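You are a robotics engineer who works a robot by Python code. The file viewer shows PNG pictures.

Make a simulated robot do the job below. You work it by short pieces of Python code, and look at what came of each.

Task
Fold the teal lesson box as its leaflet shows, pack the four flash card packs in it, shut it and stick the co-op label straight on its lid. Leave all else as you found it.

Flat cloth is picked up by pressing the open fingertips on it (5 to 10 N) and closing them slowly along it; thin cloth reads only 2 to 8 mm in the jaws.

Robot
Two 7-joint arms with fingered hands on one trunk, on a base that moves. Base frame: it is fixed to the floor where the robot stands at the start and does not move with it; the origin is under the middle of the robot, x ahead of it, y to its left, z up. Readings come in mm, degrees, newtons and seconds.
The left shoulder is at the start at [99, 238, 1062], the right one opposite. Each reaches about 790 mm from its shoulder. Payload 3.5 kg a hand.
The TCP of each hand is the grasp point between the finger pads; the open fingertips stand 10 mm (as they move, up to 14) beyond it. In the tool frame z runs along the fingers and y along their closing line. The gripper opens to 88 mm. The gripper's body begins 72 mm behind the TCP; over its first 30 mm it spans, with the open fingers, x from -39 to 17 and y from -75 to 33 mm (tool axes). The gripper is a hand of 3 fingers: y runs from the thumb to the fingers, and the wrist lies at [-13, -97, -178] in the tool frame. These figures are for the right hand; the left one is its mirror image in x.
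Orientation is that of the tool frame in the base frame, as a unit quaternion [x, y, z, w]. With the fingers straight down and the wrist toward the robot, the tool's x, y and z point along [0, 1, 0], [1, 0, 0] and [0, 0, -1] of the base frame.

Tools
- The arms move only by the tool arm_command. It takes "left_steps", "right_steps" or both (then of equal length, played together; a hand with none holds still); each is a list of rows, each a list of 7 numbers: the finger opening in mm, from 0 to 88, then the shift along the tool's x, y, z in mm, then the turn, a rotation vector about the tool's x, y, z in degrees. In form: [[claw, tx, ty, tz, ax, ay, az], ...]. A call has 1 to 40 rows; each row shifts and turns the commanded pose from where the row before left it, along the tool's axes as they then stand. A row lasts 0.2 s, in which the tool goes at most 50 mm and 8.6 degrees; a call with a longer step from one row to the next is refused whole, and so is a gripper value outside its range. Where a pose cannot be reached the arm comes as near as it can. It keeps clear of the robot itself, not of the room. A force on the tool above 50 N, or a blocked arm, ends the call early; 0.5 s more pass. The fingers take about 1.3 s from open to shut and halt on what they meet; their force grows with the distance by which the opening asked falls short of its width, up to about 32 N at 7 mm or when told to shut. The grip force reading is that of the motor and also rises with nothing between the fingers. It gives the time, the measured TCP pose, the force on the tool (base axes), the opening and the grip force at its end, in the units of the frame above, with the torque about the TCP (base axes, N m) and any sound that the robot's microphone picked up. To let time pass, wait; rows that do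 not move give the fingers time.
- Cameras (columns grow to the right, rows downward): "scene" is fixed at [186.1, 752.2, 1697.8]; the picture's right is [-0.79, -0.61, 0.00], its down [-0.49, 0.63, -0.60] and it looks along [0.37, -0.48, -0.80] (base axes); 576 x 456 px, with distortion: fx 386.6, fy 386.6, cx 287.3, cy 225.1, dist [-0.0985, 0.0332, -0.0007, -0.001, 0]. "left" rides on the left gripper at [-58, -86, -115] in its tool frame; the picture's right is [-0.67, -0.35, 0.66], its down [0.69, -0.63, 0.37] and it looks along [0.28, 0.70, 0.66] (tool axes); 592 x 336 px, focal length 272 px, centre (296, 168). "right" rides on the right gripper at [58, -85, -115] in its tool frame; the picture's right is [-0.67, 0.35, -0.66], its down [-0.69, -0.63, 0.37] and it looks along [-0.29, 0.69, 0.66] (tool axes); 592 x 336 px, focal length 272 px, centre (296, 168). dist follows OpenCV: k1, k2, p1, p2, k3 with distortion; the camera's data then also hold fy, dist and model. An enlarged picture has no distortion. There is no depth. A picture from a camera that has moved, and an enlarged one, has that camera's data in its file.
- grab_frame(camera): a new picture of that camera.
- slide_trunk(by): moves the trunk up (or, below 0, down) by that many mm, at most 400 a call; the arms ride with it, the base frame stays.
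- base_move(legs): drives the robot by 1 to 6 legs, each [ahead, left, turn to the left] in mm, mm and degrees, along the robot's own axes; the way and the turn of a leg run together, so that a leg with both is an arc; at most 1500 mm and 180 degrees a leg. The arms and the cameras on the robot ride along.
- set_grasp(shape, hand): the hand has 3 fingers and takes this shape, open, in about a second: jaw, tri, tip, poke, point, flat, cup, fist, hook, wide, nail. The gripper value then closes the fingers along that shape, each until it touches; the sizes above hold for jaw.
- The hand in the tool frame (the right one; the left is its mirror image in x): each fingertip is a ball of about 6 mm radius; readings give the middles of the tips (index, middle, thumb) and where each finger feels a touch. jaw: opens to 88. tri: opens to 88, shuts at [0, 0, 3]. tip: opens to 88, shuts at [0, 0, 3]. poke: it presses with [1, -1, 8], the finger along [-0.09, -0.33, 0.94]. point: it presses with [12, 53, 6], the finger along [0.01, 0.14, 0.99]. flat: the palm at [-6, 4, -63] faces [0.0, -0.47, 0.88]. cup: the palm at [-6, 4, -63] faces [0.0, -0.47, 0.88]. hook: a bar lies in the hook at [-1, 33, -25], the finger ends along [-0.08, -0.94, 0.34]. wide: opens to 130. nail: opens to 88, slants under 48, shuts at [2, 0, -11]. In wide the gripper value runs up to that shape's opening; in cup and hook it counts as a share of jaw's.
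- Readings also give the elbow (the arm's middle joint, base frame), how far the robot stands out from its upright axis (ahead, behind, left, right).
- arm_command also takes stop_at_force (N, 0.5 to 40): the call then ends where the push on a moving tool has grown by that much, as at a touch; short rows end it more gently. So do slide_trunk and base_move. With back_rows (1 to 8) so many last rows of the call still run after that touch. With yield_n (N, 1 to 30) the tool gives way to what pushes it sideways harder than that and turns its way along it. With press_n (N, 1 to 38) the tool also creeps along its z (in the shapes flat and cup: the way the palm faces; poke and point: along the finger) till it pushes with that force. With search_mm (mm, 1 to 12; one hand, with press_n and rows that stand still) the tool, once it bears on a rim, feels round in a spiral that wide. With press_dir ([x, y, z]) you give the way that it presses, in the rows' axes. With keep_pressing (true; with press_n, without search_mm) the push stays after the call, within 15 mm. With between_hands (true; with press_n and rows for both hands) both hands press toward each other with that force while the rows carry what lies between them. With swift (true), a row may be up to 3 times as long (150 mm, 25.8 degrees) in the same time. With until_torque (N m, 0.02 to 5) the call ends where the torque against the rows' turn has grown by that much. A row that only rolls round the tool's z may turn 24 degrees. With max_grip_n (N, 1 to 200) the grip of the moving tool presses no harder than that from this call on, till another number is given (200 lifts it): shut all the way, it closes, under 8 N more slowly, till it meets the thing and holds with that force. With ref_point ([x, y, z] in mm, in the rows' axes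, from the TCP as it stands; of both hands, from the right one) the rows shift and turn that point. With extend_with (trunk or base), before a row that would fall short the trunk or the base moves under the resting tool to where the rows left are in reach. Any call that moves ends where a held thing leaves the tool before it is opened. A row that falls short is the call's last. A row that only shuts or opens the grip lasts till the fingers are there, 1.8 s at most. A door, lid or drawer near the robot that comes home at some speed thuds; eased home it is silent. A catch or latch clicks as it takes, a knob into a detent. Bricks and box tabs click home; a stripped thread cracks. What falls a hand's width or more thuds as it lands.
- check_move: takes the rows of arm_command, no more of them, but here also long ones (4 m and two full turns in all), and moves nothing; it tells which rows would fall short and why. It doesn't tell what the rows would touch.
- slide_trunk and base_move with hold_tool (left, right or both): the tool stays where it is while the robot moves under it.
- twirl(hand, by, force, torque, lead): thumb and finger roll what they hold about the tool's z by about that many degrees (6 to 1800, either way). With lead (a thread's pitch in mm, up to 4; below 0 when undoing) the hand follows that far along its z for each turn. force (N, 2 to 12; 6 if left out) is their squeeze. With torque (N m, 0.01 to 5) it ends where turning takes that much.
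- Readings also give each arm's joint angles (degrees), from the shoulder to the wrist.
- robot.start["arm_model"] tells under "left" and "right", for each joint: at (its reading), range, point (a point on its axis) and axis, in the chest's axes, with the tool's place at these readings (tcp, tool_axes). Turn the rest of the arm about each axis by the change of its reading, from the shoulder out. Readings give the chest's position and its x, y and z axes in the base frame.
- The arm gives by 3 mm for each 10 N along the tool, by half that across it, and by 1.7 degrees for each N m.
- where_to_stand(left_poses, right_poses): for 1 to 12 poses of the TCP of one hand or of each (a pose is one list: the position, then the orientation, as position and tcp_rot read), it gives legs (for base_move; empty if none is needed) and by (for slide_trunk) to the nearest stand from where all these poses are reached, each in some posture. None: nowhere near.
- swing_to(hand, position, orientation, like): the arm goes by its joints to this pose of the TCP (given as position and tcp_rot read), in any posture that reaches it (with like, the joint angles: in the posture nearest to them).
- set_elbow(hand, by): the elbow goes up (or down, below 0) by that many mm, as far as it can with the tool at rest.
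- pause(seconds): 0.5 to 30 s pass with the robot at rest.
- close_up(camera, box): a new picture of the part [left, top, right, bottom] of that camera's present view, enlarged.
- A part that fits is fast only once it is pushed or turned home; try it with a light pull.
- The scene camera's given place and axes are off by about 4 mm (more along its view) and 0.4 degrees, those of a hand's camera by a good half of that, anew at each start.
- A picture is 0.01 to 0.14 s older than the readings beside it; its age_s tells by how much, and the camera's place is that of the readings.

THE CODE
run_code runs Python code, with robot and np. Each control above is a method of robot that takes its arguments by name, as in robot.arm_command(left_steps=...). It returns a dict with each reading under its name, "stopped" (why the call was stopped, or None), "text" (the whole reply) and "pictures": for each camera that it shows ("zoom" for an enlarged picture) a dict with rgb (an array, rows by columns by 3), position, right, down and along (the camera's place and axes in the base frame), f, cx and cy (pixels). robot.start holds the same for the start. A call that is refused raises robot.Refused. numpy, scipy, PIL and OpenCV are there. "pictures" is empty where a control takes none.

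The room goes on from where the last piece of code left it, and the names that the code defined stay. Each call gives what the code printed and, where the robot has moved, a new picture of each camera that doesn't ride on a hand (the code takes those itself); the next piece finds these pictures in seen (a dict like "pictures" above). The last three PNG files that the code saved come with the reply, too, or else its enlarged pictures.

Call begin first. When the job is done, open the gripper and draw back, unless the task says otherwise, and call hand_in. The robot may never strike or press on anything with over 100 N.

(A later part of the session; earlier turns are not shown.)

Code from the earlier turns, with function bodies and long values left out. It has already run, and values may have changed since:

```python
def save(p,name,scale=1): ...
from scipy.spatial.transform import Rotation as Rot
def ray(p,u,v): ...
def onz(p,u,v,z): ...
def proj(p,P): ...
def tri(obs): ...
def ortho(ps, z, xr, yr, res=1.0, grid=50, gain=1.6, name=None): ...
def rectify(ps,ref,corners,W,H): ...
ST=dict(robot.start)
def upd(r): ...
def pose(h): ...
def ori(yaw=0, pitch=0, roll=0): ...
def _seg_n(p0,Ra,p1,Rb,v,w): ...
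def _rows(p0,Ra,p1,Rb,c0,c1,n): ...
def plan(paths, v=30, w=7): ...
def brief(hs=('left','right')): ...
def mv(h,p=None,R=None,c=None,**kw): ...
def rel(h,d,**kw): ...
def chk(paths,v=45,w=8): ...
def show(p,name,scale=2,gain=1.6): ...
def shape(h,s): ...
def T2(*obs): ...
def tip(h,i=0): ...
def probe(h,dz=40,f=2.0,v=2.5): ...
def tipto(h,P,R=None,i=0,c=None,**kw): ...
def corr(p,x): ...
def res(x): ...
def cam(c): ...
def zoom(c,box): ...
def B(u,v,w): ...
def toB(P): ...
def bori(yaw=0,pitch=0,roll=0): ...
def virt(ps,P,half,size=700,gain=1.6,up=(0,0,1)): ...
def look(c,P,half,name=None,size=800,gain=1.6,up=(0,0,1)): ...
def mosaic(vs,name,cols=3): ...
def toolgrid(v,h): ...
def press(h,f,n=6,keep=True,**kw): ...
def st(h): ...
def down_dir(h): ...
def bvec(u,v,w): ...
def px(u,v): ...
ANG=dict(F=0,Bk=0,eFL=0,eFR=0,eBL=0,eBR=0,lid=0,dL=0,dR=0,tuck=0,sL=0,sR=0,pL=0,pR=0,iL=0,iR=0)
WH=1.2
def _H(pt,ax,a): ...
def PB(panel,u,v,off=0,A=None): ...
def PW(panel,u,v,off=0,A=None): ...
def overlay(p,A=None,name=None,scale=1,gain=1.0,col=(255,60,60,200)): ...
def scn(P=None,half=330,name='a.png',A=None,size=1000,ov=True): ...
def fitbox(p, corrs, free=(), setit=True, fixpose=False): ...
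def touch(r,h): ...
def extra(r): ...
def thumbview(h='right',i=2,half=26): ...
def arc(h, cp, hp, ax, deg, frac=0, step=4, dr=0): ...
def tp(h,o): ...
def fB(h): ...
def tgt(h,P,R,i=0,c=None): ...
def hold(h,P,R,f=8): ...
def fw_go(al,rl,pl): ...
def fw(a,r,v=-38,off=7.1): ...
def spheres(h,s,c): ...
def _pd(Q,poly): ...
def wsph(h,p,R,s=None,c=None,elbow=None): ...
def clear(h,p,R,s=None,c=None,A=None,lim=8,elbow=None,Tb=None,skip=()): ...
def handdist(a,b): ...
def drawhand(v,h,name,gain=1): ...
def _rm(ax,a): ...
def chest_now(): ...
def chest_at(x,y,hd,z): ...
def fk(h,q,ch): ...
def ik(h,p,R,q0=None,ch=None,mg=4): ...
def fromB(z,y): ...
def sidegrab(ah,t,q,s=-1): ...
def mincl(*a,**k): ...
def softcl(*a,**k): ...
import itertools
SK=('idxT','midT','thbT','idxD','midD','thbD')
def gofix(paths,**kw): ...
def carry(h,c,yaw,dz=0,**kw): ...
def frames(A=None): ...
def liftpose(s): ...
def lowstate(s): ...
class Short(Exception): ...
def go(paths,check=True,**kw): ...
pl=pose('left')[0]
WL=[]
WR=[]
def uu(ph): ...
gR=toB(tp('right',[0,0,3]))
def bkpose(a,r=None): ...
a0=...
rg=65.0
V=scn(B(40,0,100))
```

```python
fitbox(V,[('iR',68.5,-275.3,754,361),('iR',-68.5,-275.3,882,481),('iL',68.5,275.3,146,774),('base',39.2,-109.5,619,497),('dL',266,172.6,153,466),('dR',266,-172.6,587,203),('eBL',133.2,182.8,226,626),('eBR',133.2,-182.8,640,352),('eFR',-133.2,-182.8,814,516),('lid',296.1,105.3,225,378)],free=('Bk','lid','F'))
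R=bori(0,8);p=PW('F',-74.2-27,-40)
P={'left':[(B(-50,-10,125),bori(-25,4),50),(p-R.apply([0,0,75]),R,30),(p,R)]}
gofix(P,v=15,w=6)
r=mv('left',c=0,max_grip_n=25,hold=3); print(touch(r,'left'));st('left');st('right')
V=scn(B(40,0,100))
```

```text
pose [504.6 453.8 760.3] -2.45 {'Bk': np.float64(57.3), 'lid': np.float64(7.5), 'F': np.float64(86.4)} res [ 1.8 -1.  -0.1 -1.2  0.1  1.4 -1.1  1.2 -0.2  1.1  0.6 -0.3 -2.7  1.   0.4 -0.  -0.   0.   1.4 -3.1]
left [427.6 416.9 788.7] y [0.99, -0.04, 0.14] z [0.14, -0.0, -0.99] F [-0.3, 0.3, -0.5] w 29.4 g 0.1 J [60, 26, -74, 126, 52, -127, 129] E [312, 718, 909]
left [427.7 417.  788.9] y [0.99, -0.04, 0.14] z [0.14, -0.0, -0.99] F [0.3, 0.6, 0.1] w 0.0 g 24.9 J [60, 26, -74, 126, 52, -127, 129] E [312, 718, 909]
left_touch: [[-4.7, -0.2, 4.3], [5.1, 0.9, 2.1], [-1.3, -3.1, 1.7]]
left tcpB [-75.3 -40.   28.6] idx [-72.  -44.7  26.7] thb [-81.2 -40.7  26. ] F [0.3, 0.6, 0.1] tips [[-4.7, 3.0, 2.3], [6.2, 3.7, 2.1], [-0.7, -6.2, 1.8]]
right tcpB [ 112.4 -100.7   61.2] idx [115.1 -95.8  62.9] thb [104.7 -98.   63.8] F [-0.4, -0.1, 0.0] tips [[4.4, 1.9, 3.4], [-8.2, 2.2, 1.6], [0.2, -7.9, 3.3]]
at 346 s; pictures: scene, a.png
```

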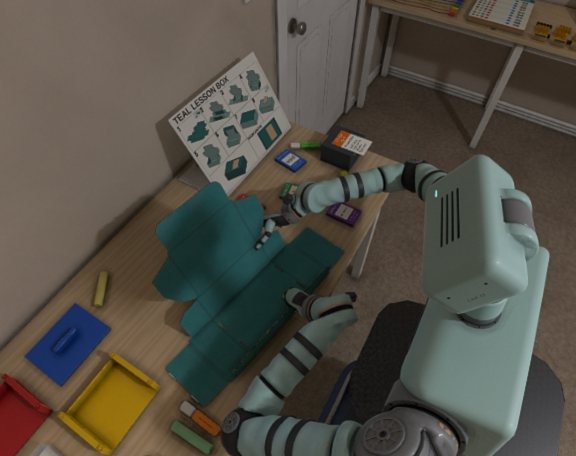

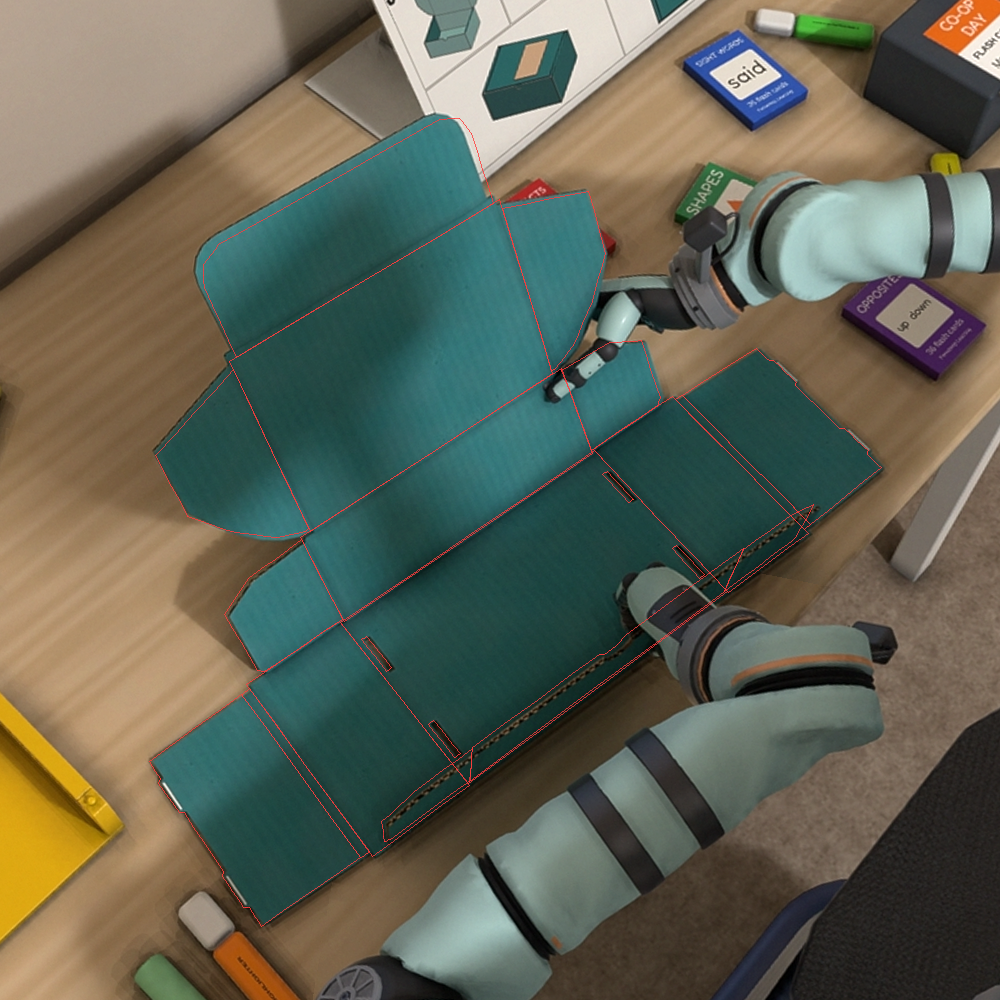

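```python
gR=toB(tp('right',[0,-3,3]));rg=np.hypot(gR[0]-74.2,gR[2]-WH);a0=np.degrees(np.arctan2(gR[2]-WH,gR[0]-74.2));print(gR,rg,a0)
def bkpose(a,r=None):
    R=sidegrab(a+np.interp(a,[38,60,90,128],[0,0,-8,-16]),21,0);return (PW('Bk',74.2+(r or rg),gR[1],0,{'Bk':a})-R.apply([0,-3,3]),R)
def bkstep(a1):
    global a0,rg
    n=max(2,int(abs(a1-a0)/2.5));r=go({'right':[bkpose(a) for a in np.linspace(a0,a1,n+1)[1:]]},v=3,hold=2,quiet=True,max_grip_n=9);a0=a1
    F=fB('right');a=np.radians(a1);fr=F@[np.cos(a),0,np.sin(a)];fn=F@[-np.sin(a),0,np.cos(a)]
    print(a1,'Fr',round(fr,1),'Fn',round(fn,1),'Fv',round(F[1],1),'left',ST['left_force'],'r',round(rg,1),toB(tp('right',[0,-3,3])))
    rg+=np.clip((fr-2.0)/3,-2,2)
rg-=1
for a1 in (75,90,100,110): bkstep(a1)
ANG.update(Bk=108,lid=5)
V=scn(B(40,0,100))
```

```text
[109.  -98.1  61.6] 69.70123673260807 60.01585058960382
75 Fr 1.1 Fn -0.7 Fv -0.6 left [-1.1, 1.4, 0.3] r 68.7 [ 91.6 -98.4  68.1]
90 Fr 2.4 Fn -2.9 Fv -1.1 left [-1.5, 1.1, 0.6] r 68.4 [ 74.8 -99.1  69.8]
100 Fr 3.7 Fn -3.2 Fv -3.0 left [-1.4, 1.2, -0.7] r 68.5 [ 62.8 -97.8  69.4]
110 Fr 5.1 Fn -3.5 Fv -1.5 left [-2.0, -0.3, -0.4] r 69.1 [ 49.1 -97.7  67.4]
at 356 s; pictures: scene, a.png
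```

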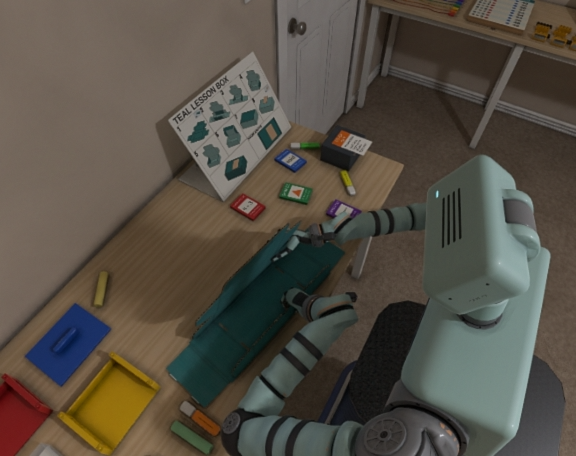

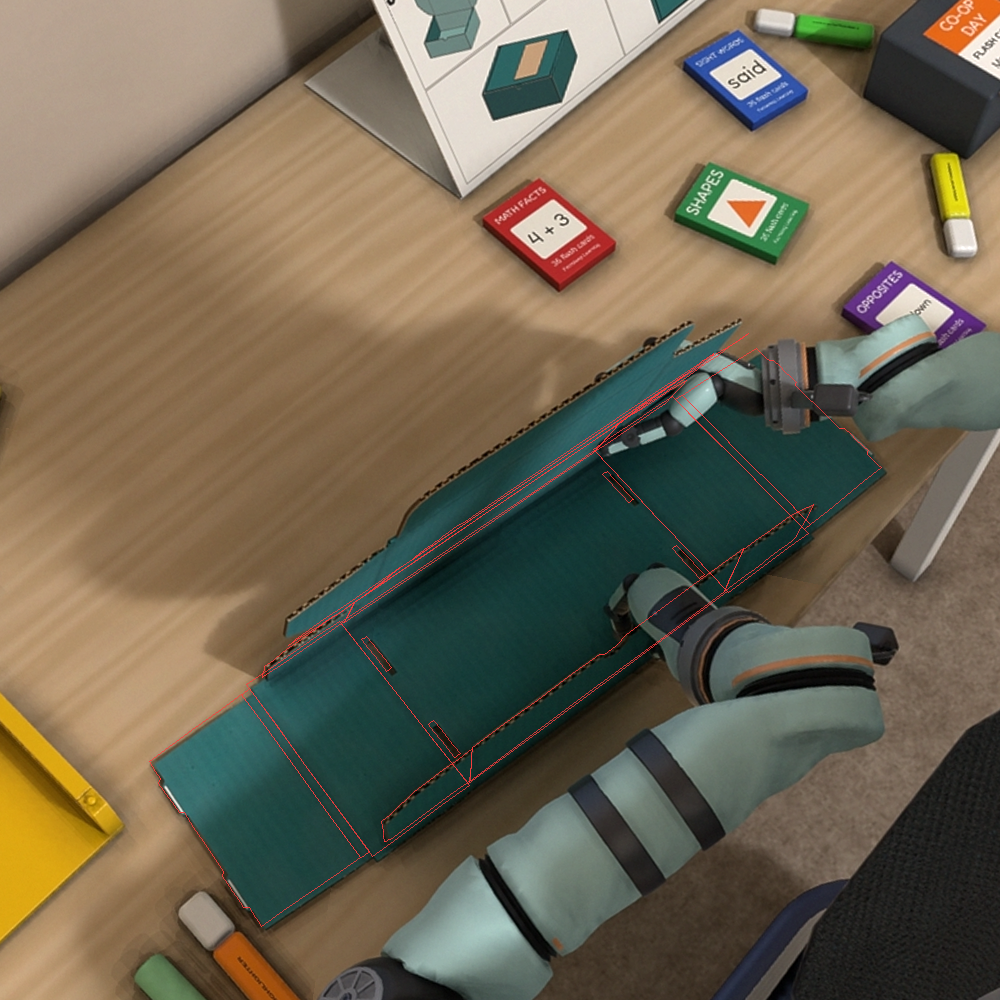

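```python
def bkpose(a,r=None):
    R=sidegrab(a+np.interp(a,[38,60,90,128,136],[0,0,-8,-18,-24]),np.interp(a,[110,135],[21,23]),0);return (PW('Bk',74.2+(r or rg),gR[1],0,{'Bk':a})-R.apply([0,-3,3]),R)
E=ik('right',*bkpose(135));print(E,clear('right',*bkpose(135),A={'Bk':131,'lid':2},lim=15,skip=SK,elbow=E[2]))
print(clear('left',*pose('left'),A={'Bk':133,'lid':4},lim=30,skip=('F','base','table'),elbow=ST['left_elbow']))
for a1 in (120,128,135): bkstep(a1)
ANG.update(Bk=130,lid=2)
V=scn(B(40,0,100))
```

```text
(array([ 11.9,  37.2, -27.7, 113.4,  17.5,  -8.7,  77.8]), 0.0056136124854386385, array([202.5, -12. , 838.7])) [(1.6, 'thbC', 'dR'), (3.2, 'idxM', 'Bk'), (3.6, 'idxM', 'lid'), (4.6, 'idxM', 'dR'), (5.0, 'midM', 'Bk'), (5.4, 'idxM', 'eBR'), (5.4, 'midM', 'eBR'), (7.9, 'thbM', 'dR'), (8.2, 'palm', 'dR'), (8.4, 'thbM', 'Bk'), (8.9, 'thbM', 'eBR'), (9.3, 'thbM', 'lid'), (12.5, 'palm', 'eBR'), (14.5, 'idxP', 'eBR')]
[(8.6, 'wrist', 'tuck'), (14.2, 'flange', 'tuck'), (15.1, 'idxP', 'lid'), (15.1, 'midP', 'lid'), (16.4, 'palm', 'lid'), (19.3, 'arm', 'tuck'), (28.8, 'flange', 'lid')]
120 Fr 6.9 Fn -4.2 Fv -1.4 left [-1.4, -0.5, 0.3] r 70.1 [ 38.2 -97.8  61.6]
128 Fr 3.3 Fn -4.8 Fv 0.1 left [-0.5, -0.2, -0.3] r 71.8 [ 31.2 -97.9  57.6]
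135 Fr 2.0 Fn -5.5 Fv 0.7 left [-1.6, 0.3, 0.1] r 72.2 [ 24.1 -97.8  53.3]
at 361 s; pictures: scene, a.png
```

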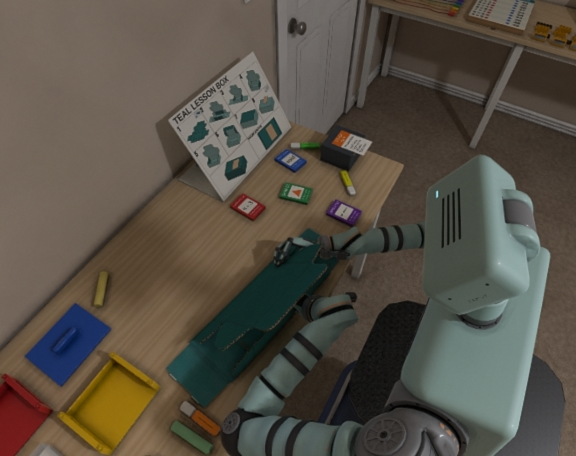

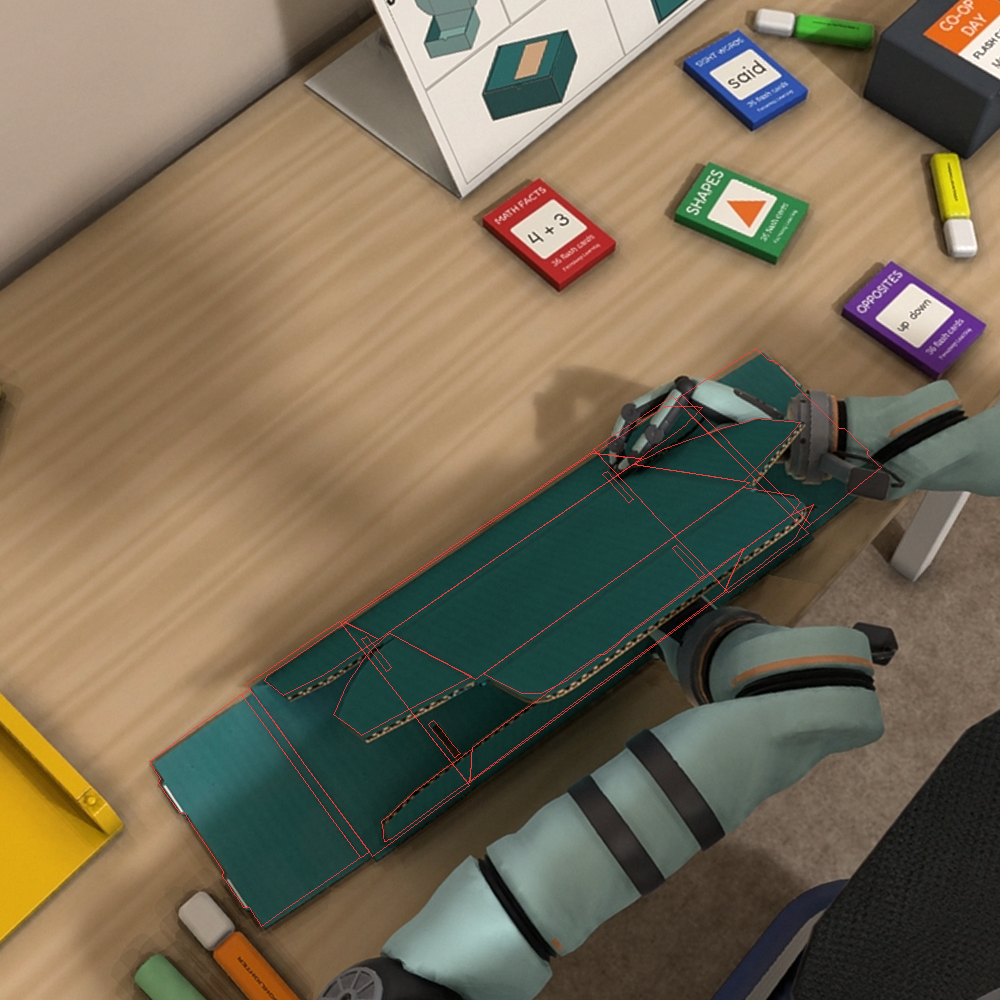

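```python
rg=70.5
for a1 in (120,105,95): bkstep(a1)
mv('right',c=24,quiet=True,hold=2)
upd(robot.pause(seconds=3))
ANG.update(Bk=90,lid=0)
V=scn(B(40,0,100));overlay(cam('left'),None,'b.png',2,1.6)
```

```text
120 Fr 3.8 Fn -2.7 Fv 0.7 left [-0.1, -0.6, 0.1] r 70.5 [ 37.1 -97.7  61.4]
105 Fr 1.9 Fn -1.0 Fv -0.0 left [0.1, 0.2, 0.4] r 71.1 [ 57.  -99.3  68.4]
95 Fr -0.6 Fn -0.3 Fv -0.4 left [-0.3, 0.7, -0.8] r 71.1 [ 66.9 -96.2  70.1]
at 374 s; pictures: scene, a.png, b.png
```

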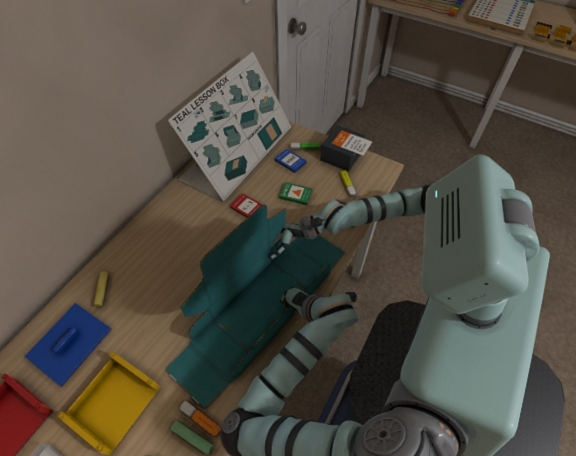

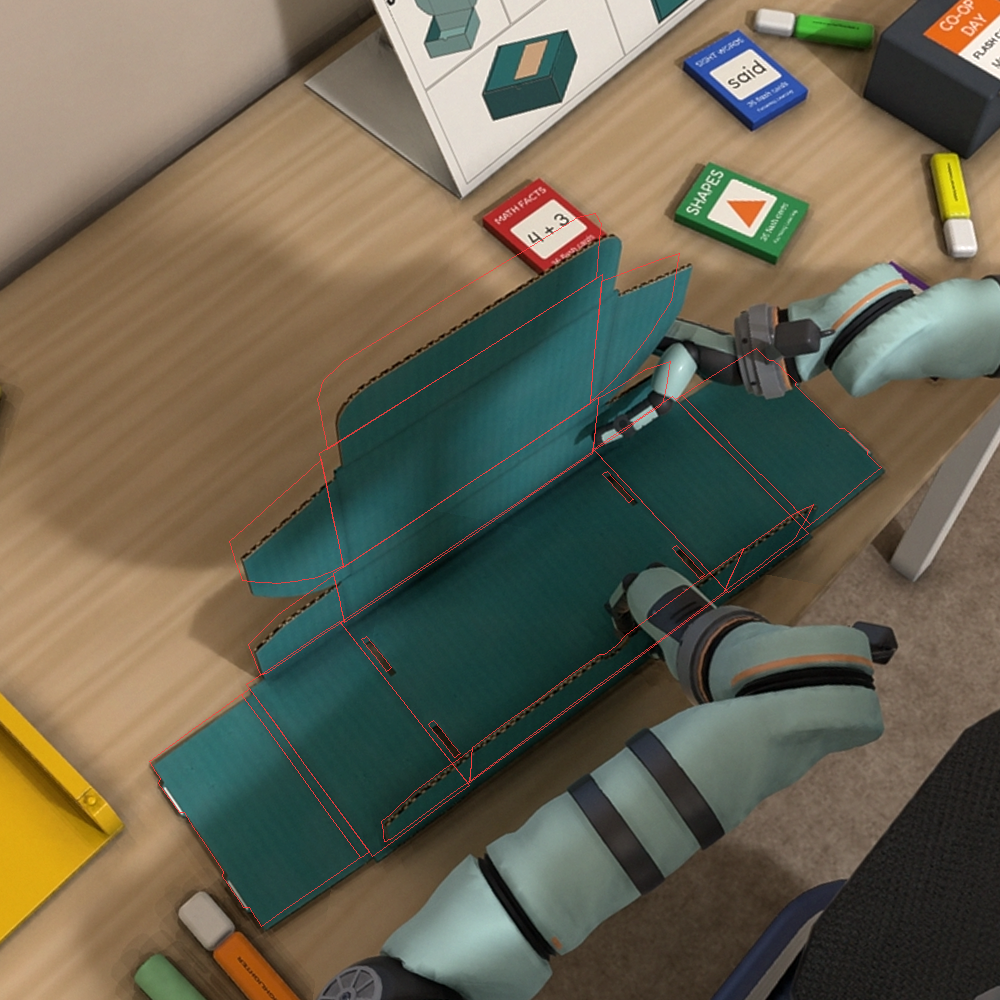

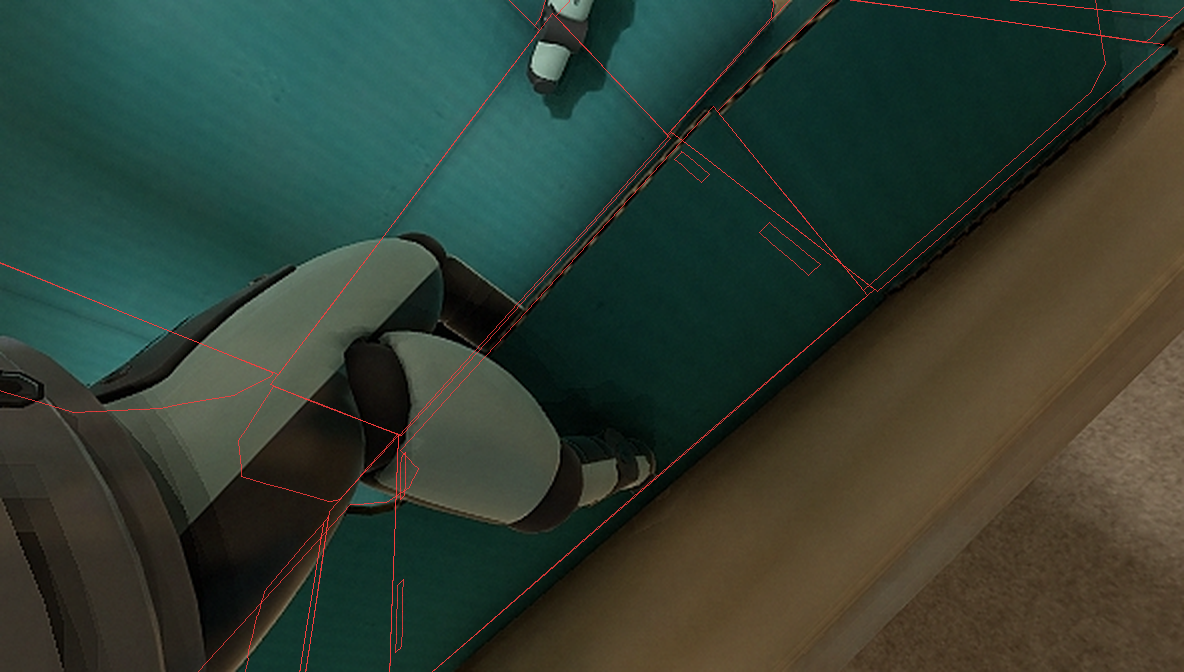

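```python
p,R=pose('right');mv('left',c=30,quiet=True,hold=2);pl,Rl=pose('left')
go({'right':[(p-R.apply([0,0,100]),),(B(20,-260,170),bori(40,10))],'left':[(pl-Rl.apply([0,0,70]),),(B(-60,150,190),bori(-40,10))]},v=15,w=5)
V=scn(B(20,0,100),name='a.png');upd(robot.pause(seconds=30));V2=scn(B(20,0,100),name='b.png')
```

```text
right [515.3 192.4 929.8] y [0.78, 0.6, 0.17] z [0.13, 0.11, -0.99] F [-0.6, -0.1, 0.2] w 24.4 g 0.0 J [59, 104, -53, 138, 73, -39, 53] E [258, -122, 1167]
left [451.  605.3 951.1] y [0.73, -0.66, 0.18] z [0.13, -0.12, -0.98] F [-0.2, -0.7, 0.2] w 27.9 g 0.0 J [44, 72, -19, 133, 97, -72, 34] E [183, 906, 1026]
at 411 s; pictures: scene, a.png, b.png
```

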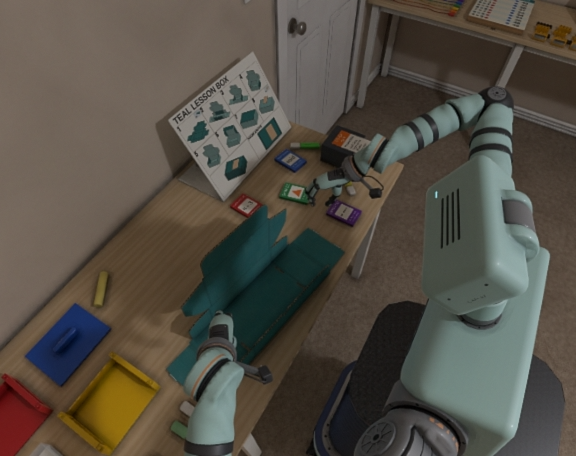

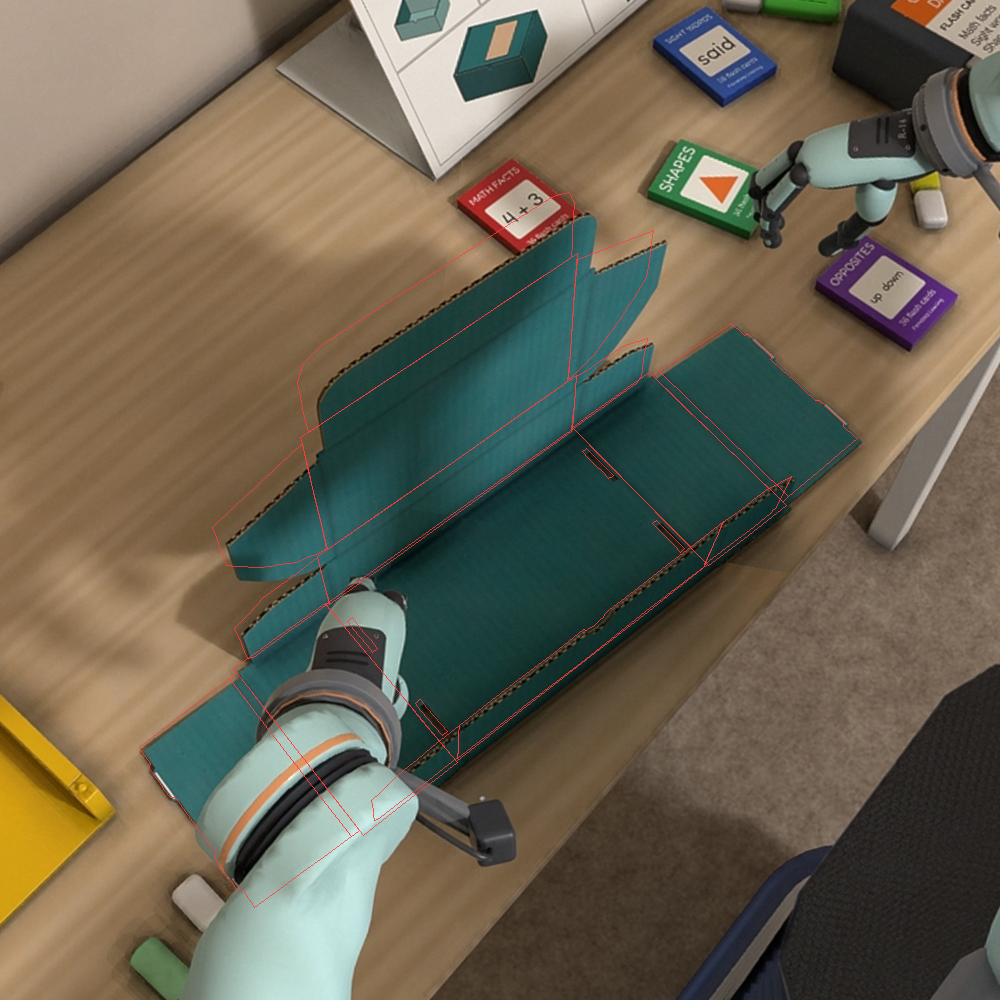

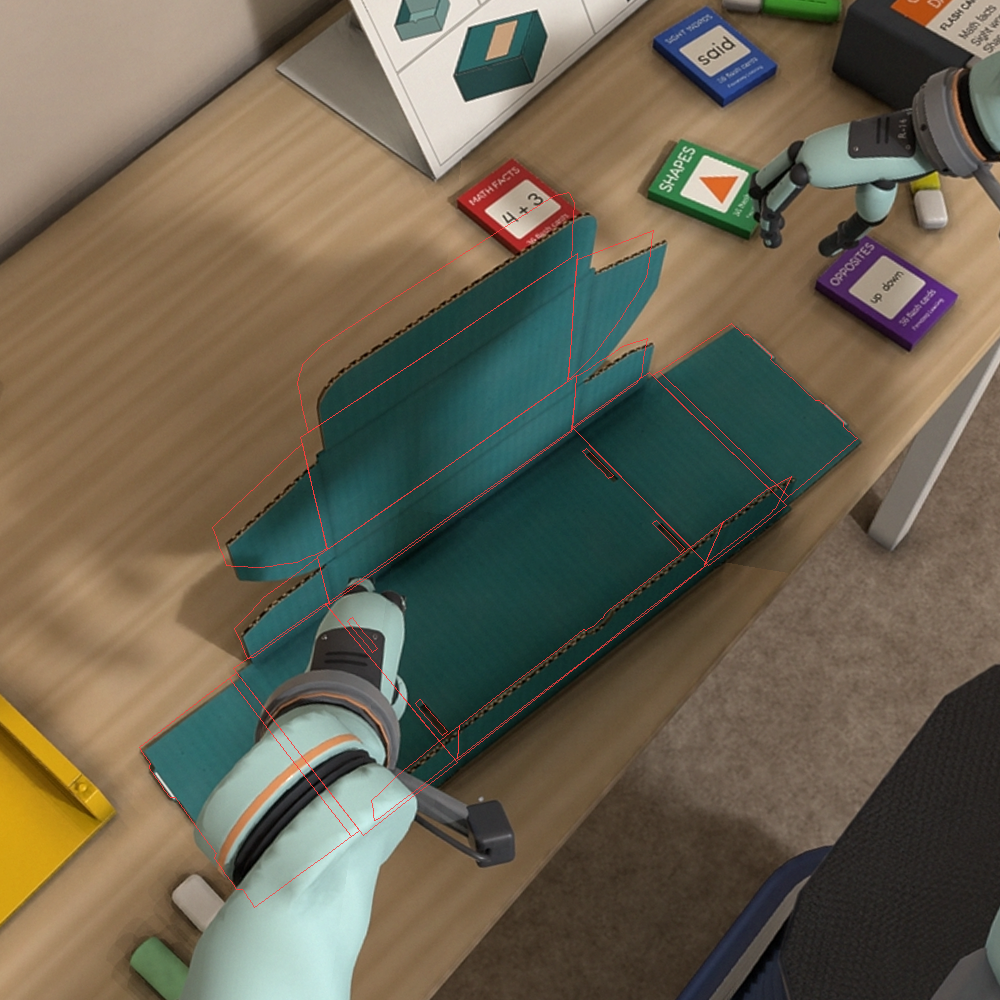

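```python
fitbox(V2,[('iR',68.5,-275.3,731,325),('iR',-68.5,-275.3,862,441),('iL',68.5,275.3,140,750),('base',39.2,-109.5,598,464),('dL',266,172.6,225,545),('dR',266,-172.6,667,241),('eBL',133.2,182.8,242,636),('eBR',133.2,-182.8,653,344),('eFR',-133.2,-182.8,793,480),('lid',296.1,105.3,316,457),('F',-150.6,-11,611,613),('F',-150.6,11,588,630)],free=('Bk','lid','F'))
def earpt(e,a,r,hgt,off=7.1):
    su=1 if e[1]=='B' else -1;s=1 if e[2]=='L' else -1
    return PW(e,su*(74.2+hgt),s*(113.3+r),-off,{e:a})
TIPO={'left':np.array([-2.3,0.5,2.6]),'right':np.array([2.3,0.5,2.6])}
def search_ear(h,e,yaws,pits,rolls,hgts,r=56,als=(0,30,60,90,125)):
    out=[]
    for yaw,pt,rl,hg in itertools.product(yaws,pits,rolls,hgts):
        R=bori(yaw,pt,rl);w=[]
        for a in als:
            c=clear(h,earpt(e,a,r,hg)-R.apply(TIPO[h]),R,'poke',0,{e:a},lim=20,skip=(('idxT',e),('idxD',e)));w.append((c[0] if c else (20,))+(a,))
        out.append((min(w),yaw,pt,rl,hg))
    for o in sorted(out,key=lambda o:-o[0][0])[:6]: print(e,o)
search_ear('right','eBR',[60,75,90,100],[15,30,45],[-15,0,15],[45,55])
search_ear('right','eFR',[20,35,50,65,80],[15,30,45],[-15,0],[45,55])
```

```text
pose [502.2 453.8 760.3] -2.37 {'Bk': np.float64(94.6), 'lid': np.float64(-2.0), 'F': np.float64(86.0)} res [ 1.6 -0.5 -2.4 -0.8  0.6  0.2  0.9  0.8  0.5 -0.5  0.1  1.2 -0.8  0.2 -0.1  0.3  0.5 -1.2 -0.  -0.8  0.4 -0.2 -1.3  1.6]
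eBR ((2.1, 'idxM', 'eBR', 125), 75, 45, 15, 55)
eBR ((1.3, 'idxM', 'eBR', 0), 60, 45, 15, 55)
eBR ((1.1, 'idxM', 'eBR', 0), 100, 45, 0, 55)
eBR ((0.5, 'idxM', 'eBR', 0), 90, 45, 0, 55)
eBR ((0.3, 'idxM', 'eBR', 0), 90, 30, 0, 55)
eBR ((0.3, 'midM', 'eBR', 125), 90, 45, 15, 55)
eFR ((1.6, 'idxM', 'eFR', 0), 65, 45, 0, 55)
eFR ((1.4, 'idxM', 'eFR', 0), 65, 45, 0, 45)
eFR ((0.8, 'idxM', 'eFR', 0), 80, 45, 0, 55)
eFR ((0.7, 'idxM', 'eFR', 125), 50, 45, 0, 45)
eFR ((0.7, 'idxM', 'eFR', 125), 50, 45, 0, 55)
eFR ((0.5, 'idxM', 'eFR', 0), 80, 45, 0, 45)
at 411 s; pictures: none, as the robot has not moved
```

```python
TIPP={'left':np.array([-11,52.3,0]),'right':np.array([11,52.3,0])}
def earpose(h,e,a,r=55,hg=48,off=7.1):
    sg=1 if h=='right' else -1
    yaw=np.interp(a,[0,60,130],[97,85,60]) if e[1]=='B' else np.interp(a,[0,60,130],[25,55,85])
    R=bori(sg*yaw,12,0 if e[1]=='F' else -sg*np.interp(a,[0,50],[8,0]));return (earpt(e,a,r,hg,off)-R.apply(TIPP[h]),R)
for e in('eFR','eBR'):
    q=None
    for a in (-12,0,20,45,70,100,130):
        w=earpose('right',e,a);q,er,E=ik('right',*w,q)
        print(e,a,clear('right',*w,'point',0,{e:max(a,0),**({'eFR':90} if e=='eBR' else {})},lim=8,elbow=E,skip=(('idxT',e),('idxD',e))),np.round(q),round(er,1),np.round(E))
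R=bori(-60);p=B(-5,30,10);print(clear('left',p,R,'jaw',88,lim=15,skip=('base','table')))
for e in('eFR','eBR'):print(handdist(('left',p,R,'jaw',88),('right',*earpose('right',e,130),'point',0)))
```

```text
eFR -12 [] [-32. -19. -14. 140.  25. -59. -20.] 70.9 [-38. 237. 858.]
eFR 0 [(1.9, 'idxM', 'eFR')] [-24. -19.  -8. 140.  30. -70. -15.] 67.7 [ -8. 234. 838.]
eFR 20 [(-4.6, 'arm', 'table'), (2.3, 'idxM', 'eFR')] [ -7.  10.   0. 140.  58. -90.  11.] 47.4 [ 81.  89. 798.]
eFR 45 [(1.1, 'arm', 'table'), (2.8, 'idxM', 'eFR')] [  0.  19.   0. 140.  68. -95.  13.] 13.3 [126.  47. 803.]
eFR 70 [(3.2, 'idxM', 'eFR'), (6.7, 'arm', 'table')] [  7.  23.  -1. 135.  78. -96.   8.] 0.0 [170.  35. 809.]
eFR 100 [(3.5, 'idxM', 'eFR')] [ 16.  26.  -4. 126.  88. -99.   1.] 0.0 [218.  37. 816.]
eFR 130 [(3.5, 'idxM', 'eFR')] [  23.   26.   -8.  119.   97. -102.   -6.] 0.0 [254.  47. 824.]
eBR -12 [] [ 46.  57. -33.  86. 128. -75. -53.] 0.0 [352. -38. 964.]
eBR 0 [(0.8, 'idxM', 'eBR')] [ 44.  59. -32.  89. 128. -74. -53.] 0.0 [344. -46. 964.]
eBR 20 [(2.2, 'idxM', 'eBR')] [ 40.  61. -32.  95. 125. -69. -46.] 0.0 [330. -60. 967.]
eBR 45 [(3.5, 'idxM', 'eBR')] [ 38.  63. -33. 102. 121. -63. -37.] 0.0 [318. -71. 969.]
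eBR 70 [(3.7, 'idxM', 'eBR')] [ 35.  64. -34. 111. 108. -55. -25.] 0.0 [308. -77. 967.]
eBR 100 [(3.3, 'idxM', 'eBR')] [ 31.  59. -32. 119.  84. -54.   1.] 0.0 [297. -67. 940.]
eBR 130 [(2.6, 'idxM', 'eBR'), (4.1, 'thbD', 'eFR'), (4.1, 'thbM', 'eFR'), (7.8, 'thbT', 'eFR')] [ 30.  50. -31. 123.  66. -63.  23.] 0.0 [294. -38. 902.]
[]
(73.7, 'idxP', 'idxT')
(60.9, 'midP', 'idxT')
at 411 s; pictures: none, as the robot has not moved
```

```python
r=upd(robot.slide_trunk(by=40)); 
r=upd(robot.base_move(legs=[[-25,70,-10]],hold_tool='both')); extra(r); print(ST['robot x, y, heading'],ST['chest position']); brief()
def earpose(h,e,a,r=55,hg=48,off=7.1):
    sg=1 if h=='right' else -1
    yaw=np.interp(a,[0,60,130],[95,83,60]) if e[1]=='B' else np.interp(a,[0,60,130],[45,62,85])
    R=bori(sg*yaw,12 if e[1]=='B' else np.interp(a,[0,130],[3,10]),0 if e[1]=='F' else -sg*np.interp(a,[0,50],[8,0]));return (earpt(e,a,r,hg,off)-R.apply(TIPP[h]),R)
for e in('eFR','eBR'):
    q=None
    for a in (-12,0,45,100,130):
        w=earpose('right',e,a);q,er,E=ik('right',*w,q)
        print(e,a,clear('right',*w,'point',0,{e:max(a,0),**({'eFR':90} if e=='eBR' else {})},lim=8,elbow=E,skip=(('idxT',e),('idxD',e))),np.round(q),round(er,1),np.round(E))
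shape('right','point');mv('right',c=0,quiet=True,hold=2)
gofix({'left':[(B(-5,30,120),bori(-60),88)]})
hold('left',B(-5,30,0),bori(-60),12);st('left')
```

```text
[6.4, 444.5, -1.8] [24.8, 446.2, 1137.5]
left [449.5 607.4 990.1] y [0.73, -0.66, 0.18] z [0.13, -0.12, -0.98] F [0.8, 0.5, 0.3] w 27.9 g 0.1 J [52, 82, -37, 135, 85, -60, 48] E [224, 952, 1129]
right [512.7 193.2 970.9] y [0.78, 0.6, 0.17] z [0.13, 0.11, -0.98] F [0.6, -0.5, 0.0] w 24.4 g 0.0 J [55, 83, -44, 116, 95, -49, 23] E [193, -71, 1135]
eFR -12 [] [ 25.  71. -45. 133.  55. -53.  40.] 0.0 [ 141.  -67. 1027.]
eFR 0 [(-0.1, 'idxM', 'eFR')] [ 27.  71. -45. 131.  57. -53.  38.] 0.0 [ 146.  -66. 1030.]
eFR 45 [(1.5, 'idxM', 'eFR')] [ 35.  67. -47. 117.  81. -46.   5.] 0.0 [ 180.  -53. 1028.]
eFR 100 [(3.0, 'idxM', 'eFR')] [ 42.  55. -45. 102. 104. -57. -24.] 0.0 [226. -10. 996.]
eFR 130 [(3.3, 'idxM', 'eFR')] [ 45.  49. -46.  96. 112. -63. -34.] 0.0 [245.  13. 985.]
eBR -12 [] [ 59.  35. -31.  45. 129. -93. -69.] 0.1 [312.  88. 999.]
eBR 0 [(0.7, 'idxM', 'eBR')] [ 56.  37. -31.  50. 129. -92. -67.] 0.0 [301.  75. 992.]
eBR 45 [(3.4, 'idxM', 'eBR')] [ 46.  43. -33.  72. 124. -82. -50.] 0.0 [257.  35. 973.]
eBR 100 [(3.3, 'idxM', 'eBR')] [ 36.  44. -31.  94.  99. -64. -25.] 0.0 [214.  24. 944.]
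eBR 130 [(2.6, 'idxM', 'eBR'), (4.1, 'thbD', 'eFR'), (4.1, 'thbM', 'eFR'), (7.8, 'thbT', 'eFR')] [ 34.  39. -31. 100.  81. -62.  -7.] 0.0 [208.  41. 925.]
right point [[11.6, 53.8, -1.2], [-7.7, -6.0, -43.3], [15.8, 28.8, -23.4]] 0.1
left [499.9 482.9 880.4] y [0.46, -0.89, -0.0] z [-0.0, 0.0, -1.0] F [-0.6, -0.1, 0.2] w 81.7 g 0.0 J [64, 48, -56, 107, 86, -69, 26] E [332, 833, 1044]
STOPPED stopped in row 6 (left hand): the force on the tool changed by as much as was asked; the c
left [497.4 484.5 770.7] y [0.46, -0.89, 0.02] z [0.01, -0.02, -1.0] F [-1.6, 3.4, 12.0] w 81.4 g 0.1 J [53, 42, -59, 97, 73, -56, 15] E [308, 819, 980]
left tcpB [-6.1 30.5 10.4] idx [ 13.1 -11.7   8.3] thb [-31.2  74.    8.4] F [-1.6, 3.4, 12.0] tips [[-4.5, 46.1, 3.0], [8.7, 48.7, 2.9], [0.0, -50.3, 1.0]]
at 429 s; pictures: scene
```

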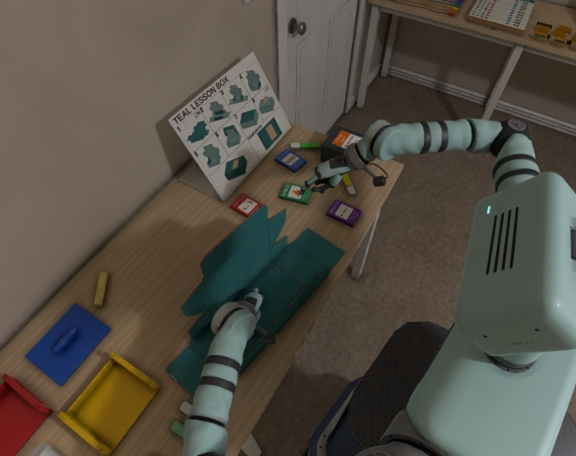

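```python
def pathclear(h,W,s=None,c=None,A=None,lim=5,skip=()):
    p0,Ra=pose(h);worst=[]
    for w in W:
        p1=p0 if w[0] is None else np.array(w[0]);Rb=w[1] if len(w)>1 and w[1] is not None else Ra;n=_seg_n(p0,Ra,p1,Rb,12,4)
        for t in np.linspace(0,1,n+1)[1:]:
            worst+=clear(h,p0+(p1-p0)*t,Ra*Rot.from_rotvec((Ra.inv()*Rb).as_rotvec()*t),s,c,A,lim,skip=skip)
        p0,Ra=p1,Rb
    d={}
    for x in worst: d[x[1:]]=min(d.get(x[1:],99),x[0])
    return sorted((v,)+k for k,v in d.items())[:6]
def safe(h,W,lim=4,fix=True,skip=(),**kw):
    c=pathclear(h,W,lim=lim,skip=skip)
    if c: raise Short('clearance '+str(c))
    return (gofix if fix else go)({h:W},**kw)
def earsweep(h,e,a0,a1,**kw):
    n=max(2,int(abs(a1-a0)/5));r=go({h:[earpose(h,e,a,**kw) for a in np.linspace(a0,a1,n+1)[1:]]},v=5,hold=2,quiet=True);print(e,a1,fB(h),touch(r,h))
w=earpose('right','eBR',-16)
safe('right',[(w[0]+bvec(0,-60,70),w[1]),(w[0]+bvec(0,-45,0),w[1]),w],v=20)
earsweep('right','eBR',-16,45);earsweep('right','eBR',45,90)
overlay(cam('left'),{'eBR':85,'Bk':92},'a.png',2,1.8);overlay(cam('right'),{'eBR':85,'Bk':92},'b.png',2,1.8)
```

```text
right [600.8 236.3 800.7] y [-0.08, 0.97, 0.21] z [0.13, 0.22, -0.97] F [-0.3, -0.6, -1.2] w 80.2 g 0.0 J [61, 38, -43, 45, 137, -88, -72] E [316, 79, 1017]
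  >> the left wrist leant on something, up to 5 N
  OFF right [ 2.3 -3.3  3.6] 0.9
eBR 45 [ 8.4 -6.9  3.9] right_touch: [[14.7, 57.1, 3.7], -, -]
  >> the left wrist leant on something, up to 6 N
eBR 90 [ 6.  -7.2  2.9] right_touch: [[15.3, 56.9, 3.6], -, -]
at 445 s; pictures: scene, a.png, b.png
```

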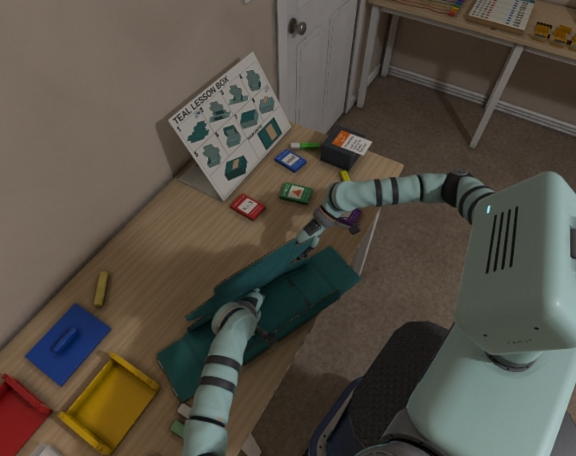

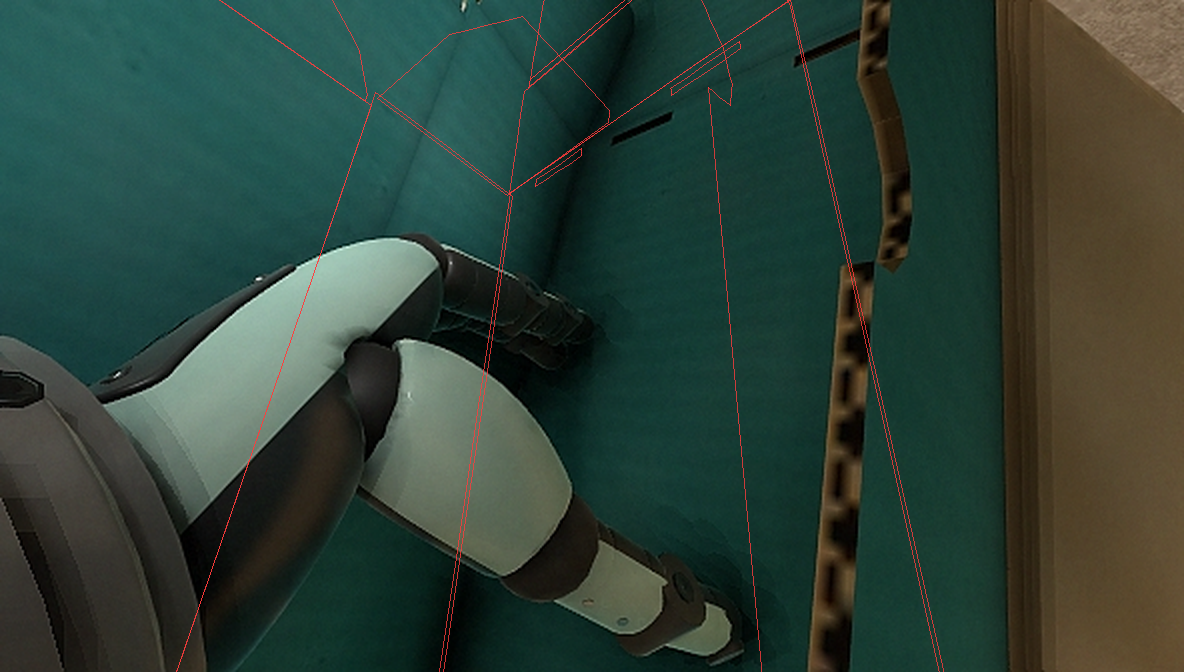

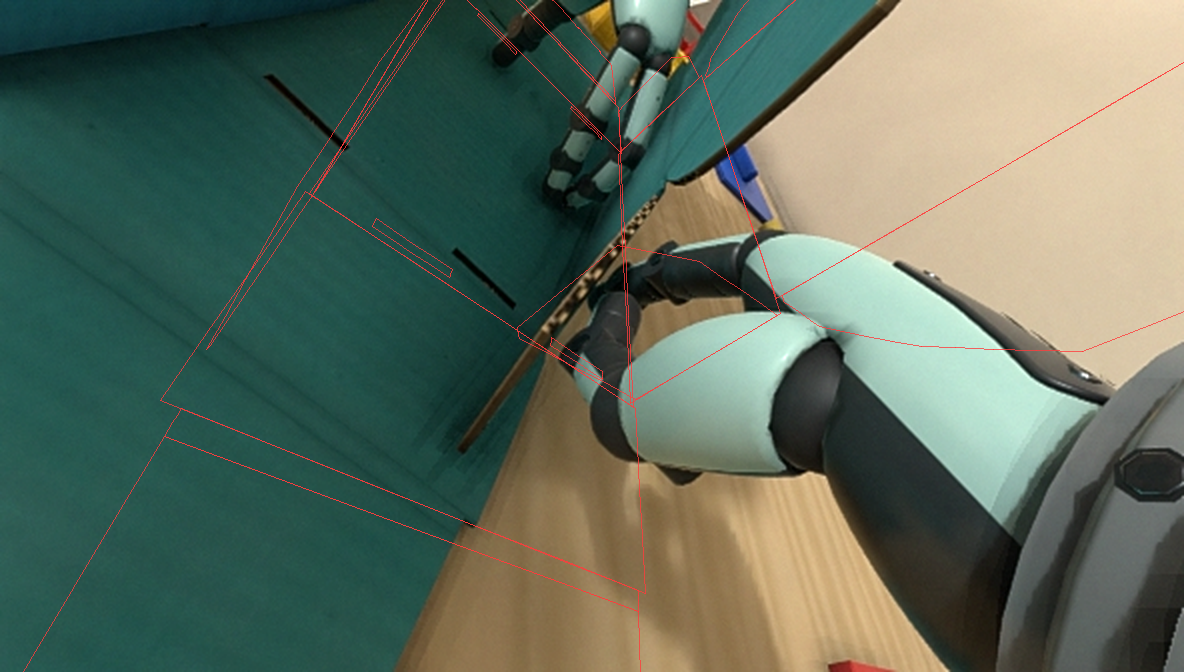

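```python
V0=scn(B(0,0,80),name='a.png',ov=False)
earsweep('right','eBR',90,10)
V=scn(B(0,0,80),name='b.png');overlay(cam('right'),None,'c.png',2,1.8);st('left')
```

```text
OFF right [ 1.7  4.4 -1.8] 1.0
eBR 10 [-0.3 -0.   0.1] None
left tcpB [-6.6 30.2 10.7] idx [ 13.7 -14.9   9.6] thb [-32.1  74.8   8.1] F [-1.9, 2.6, 11.4] tips [[-4.8, 49.2, 2.1], [9.1, 49.7, 2.9], [0.0, -51.4, 1.5]]
at 455 s; pictures: scene, a.png, b.png, c.png
```

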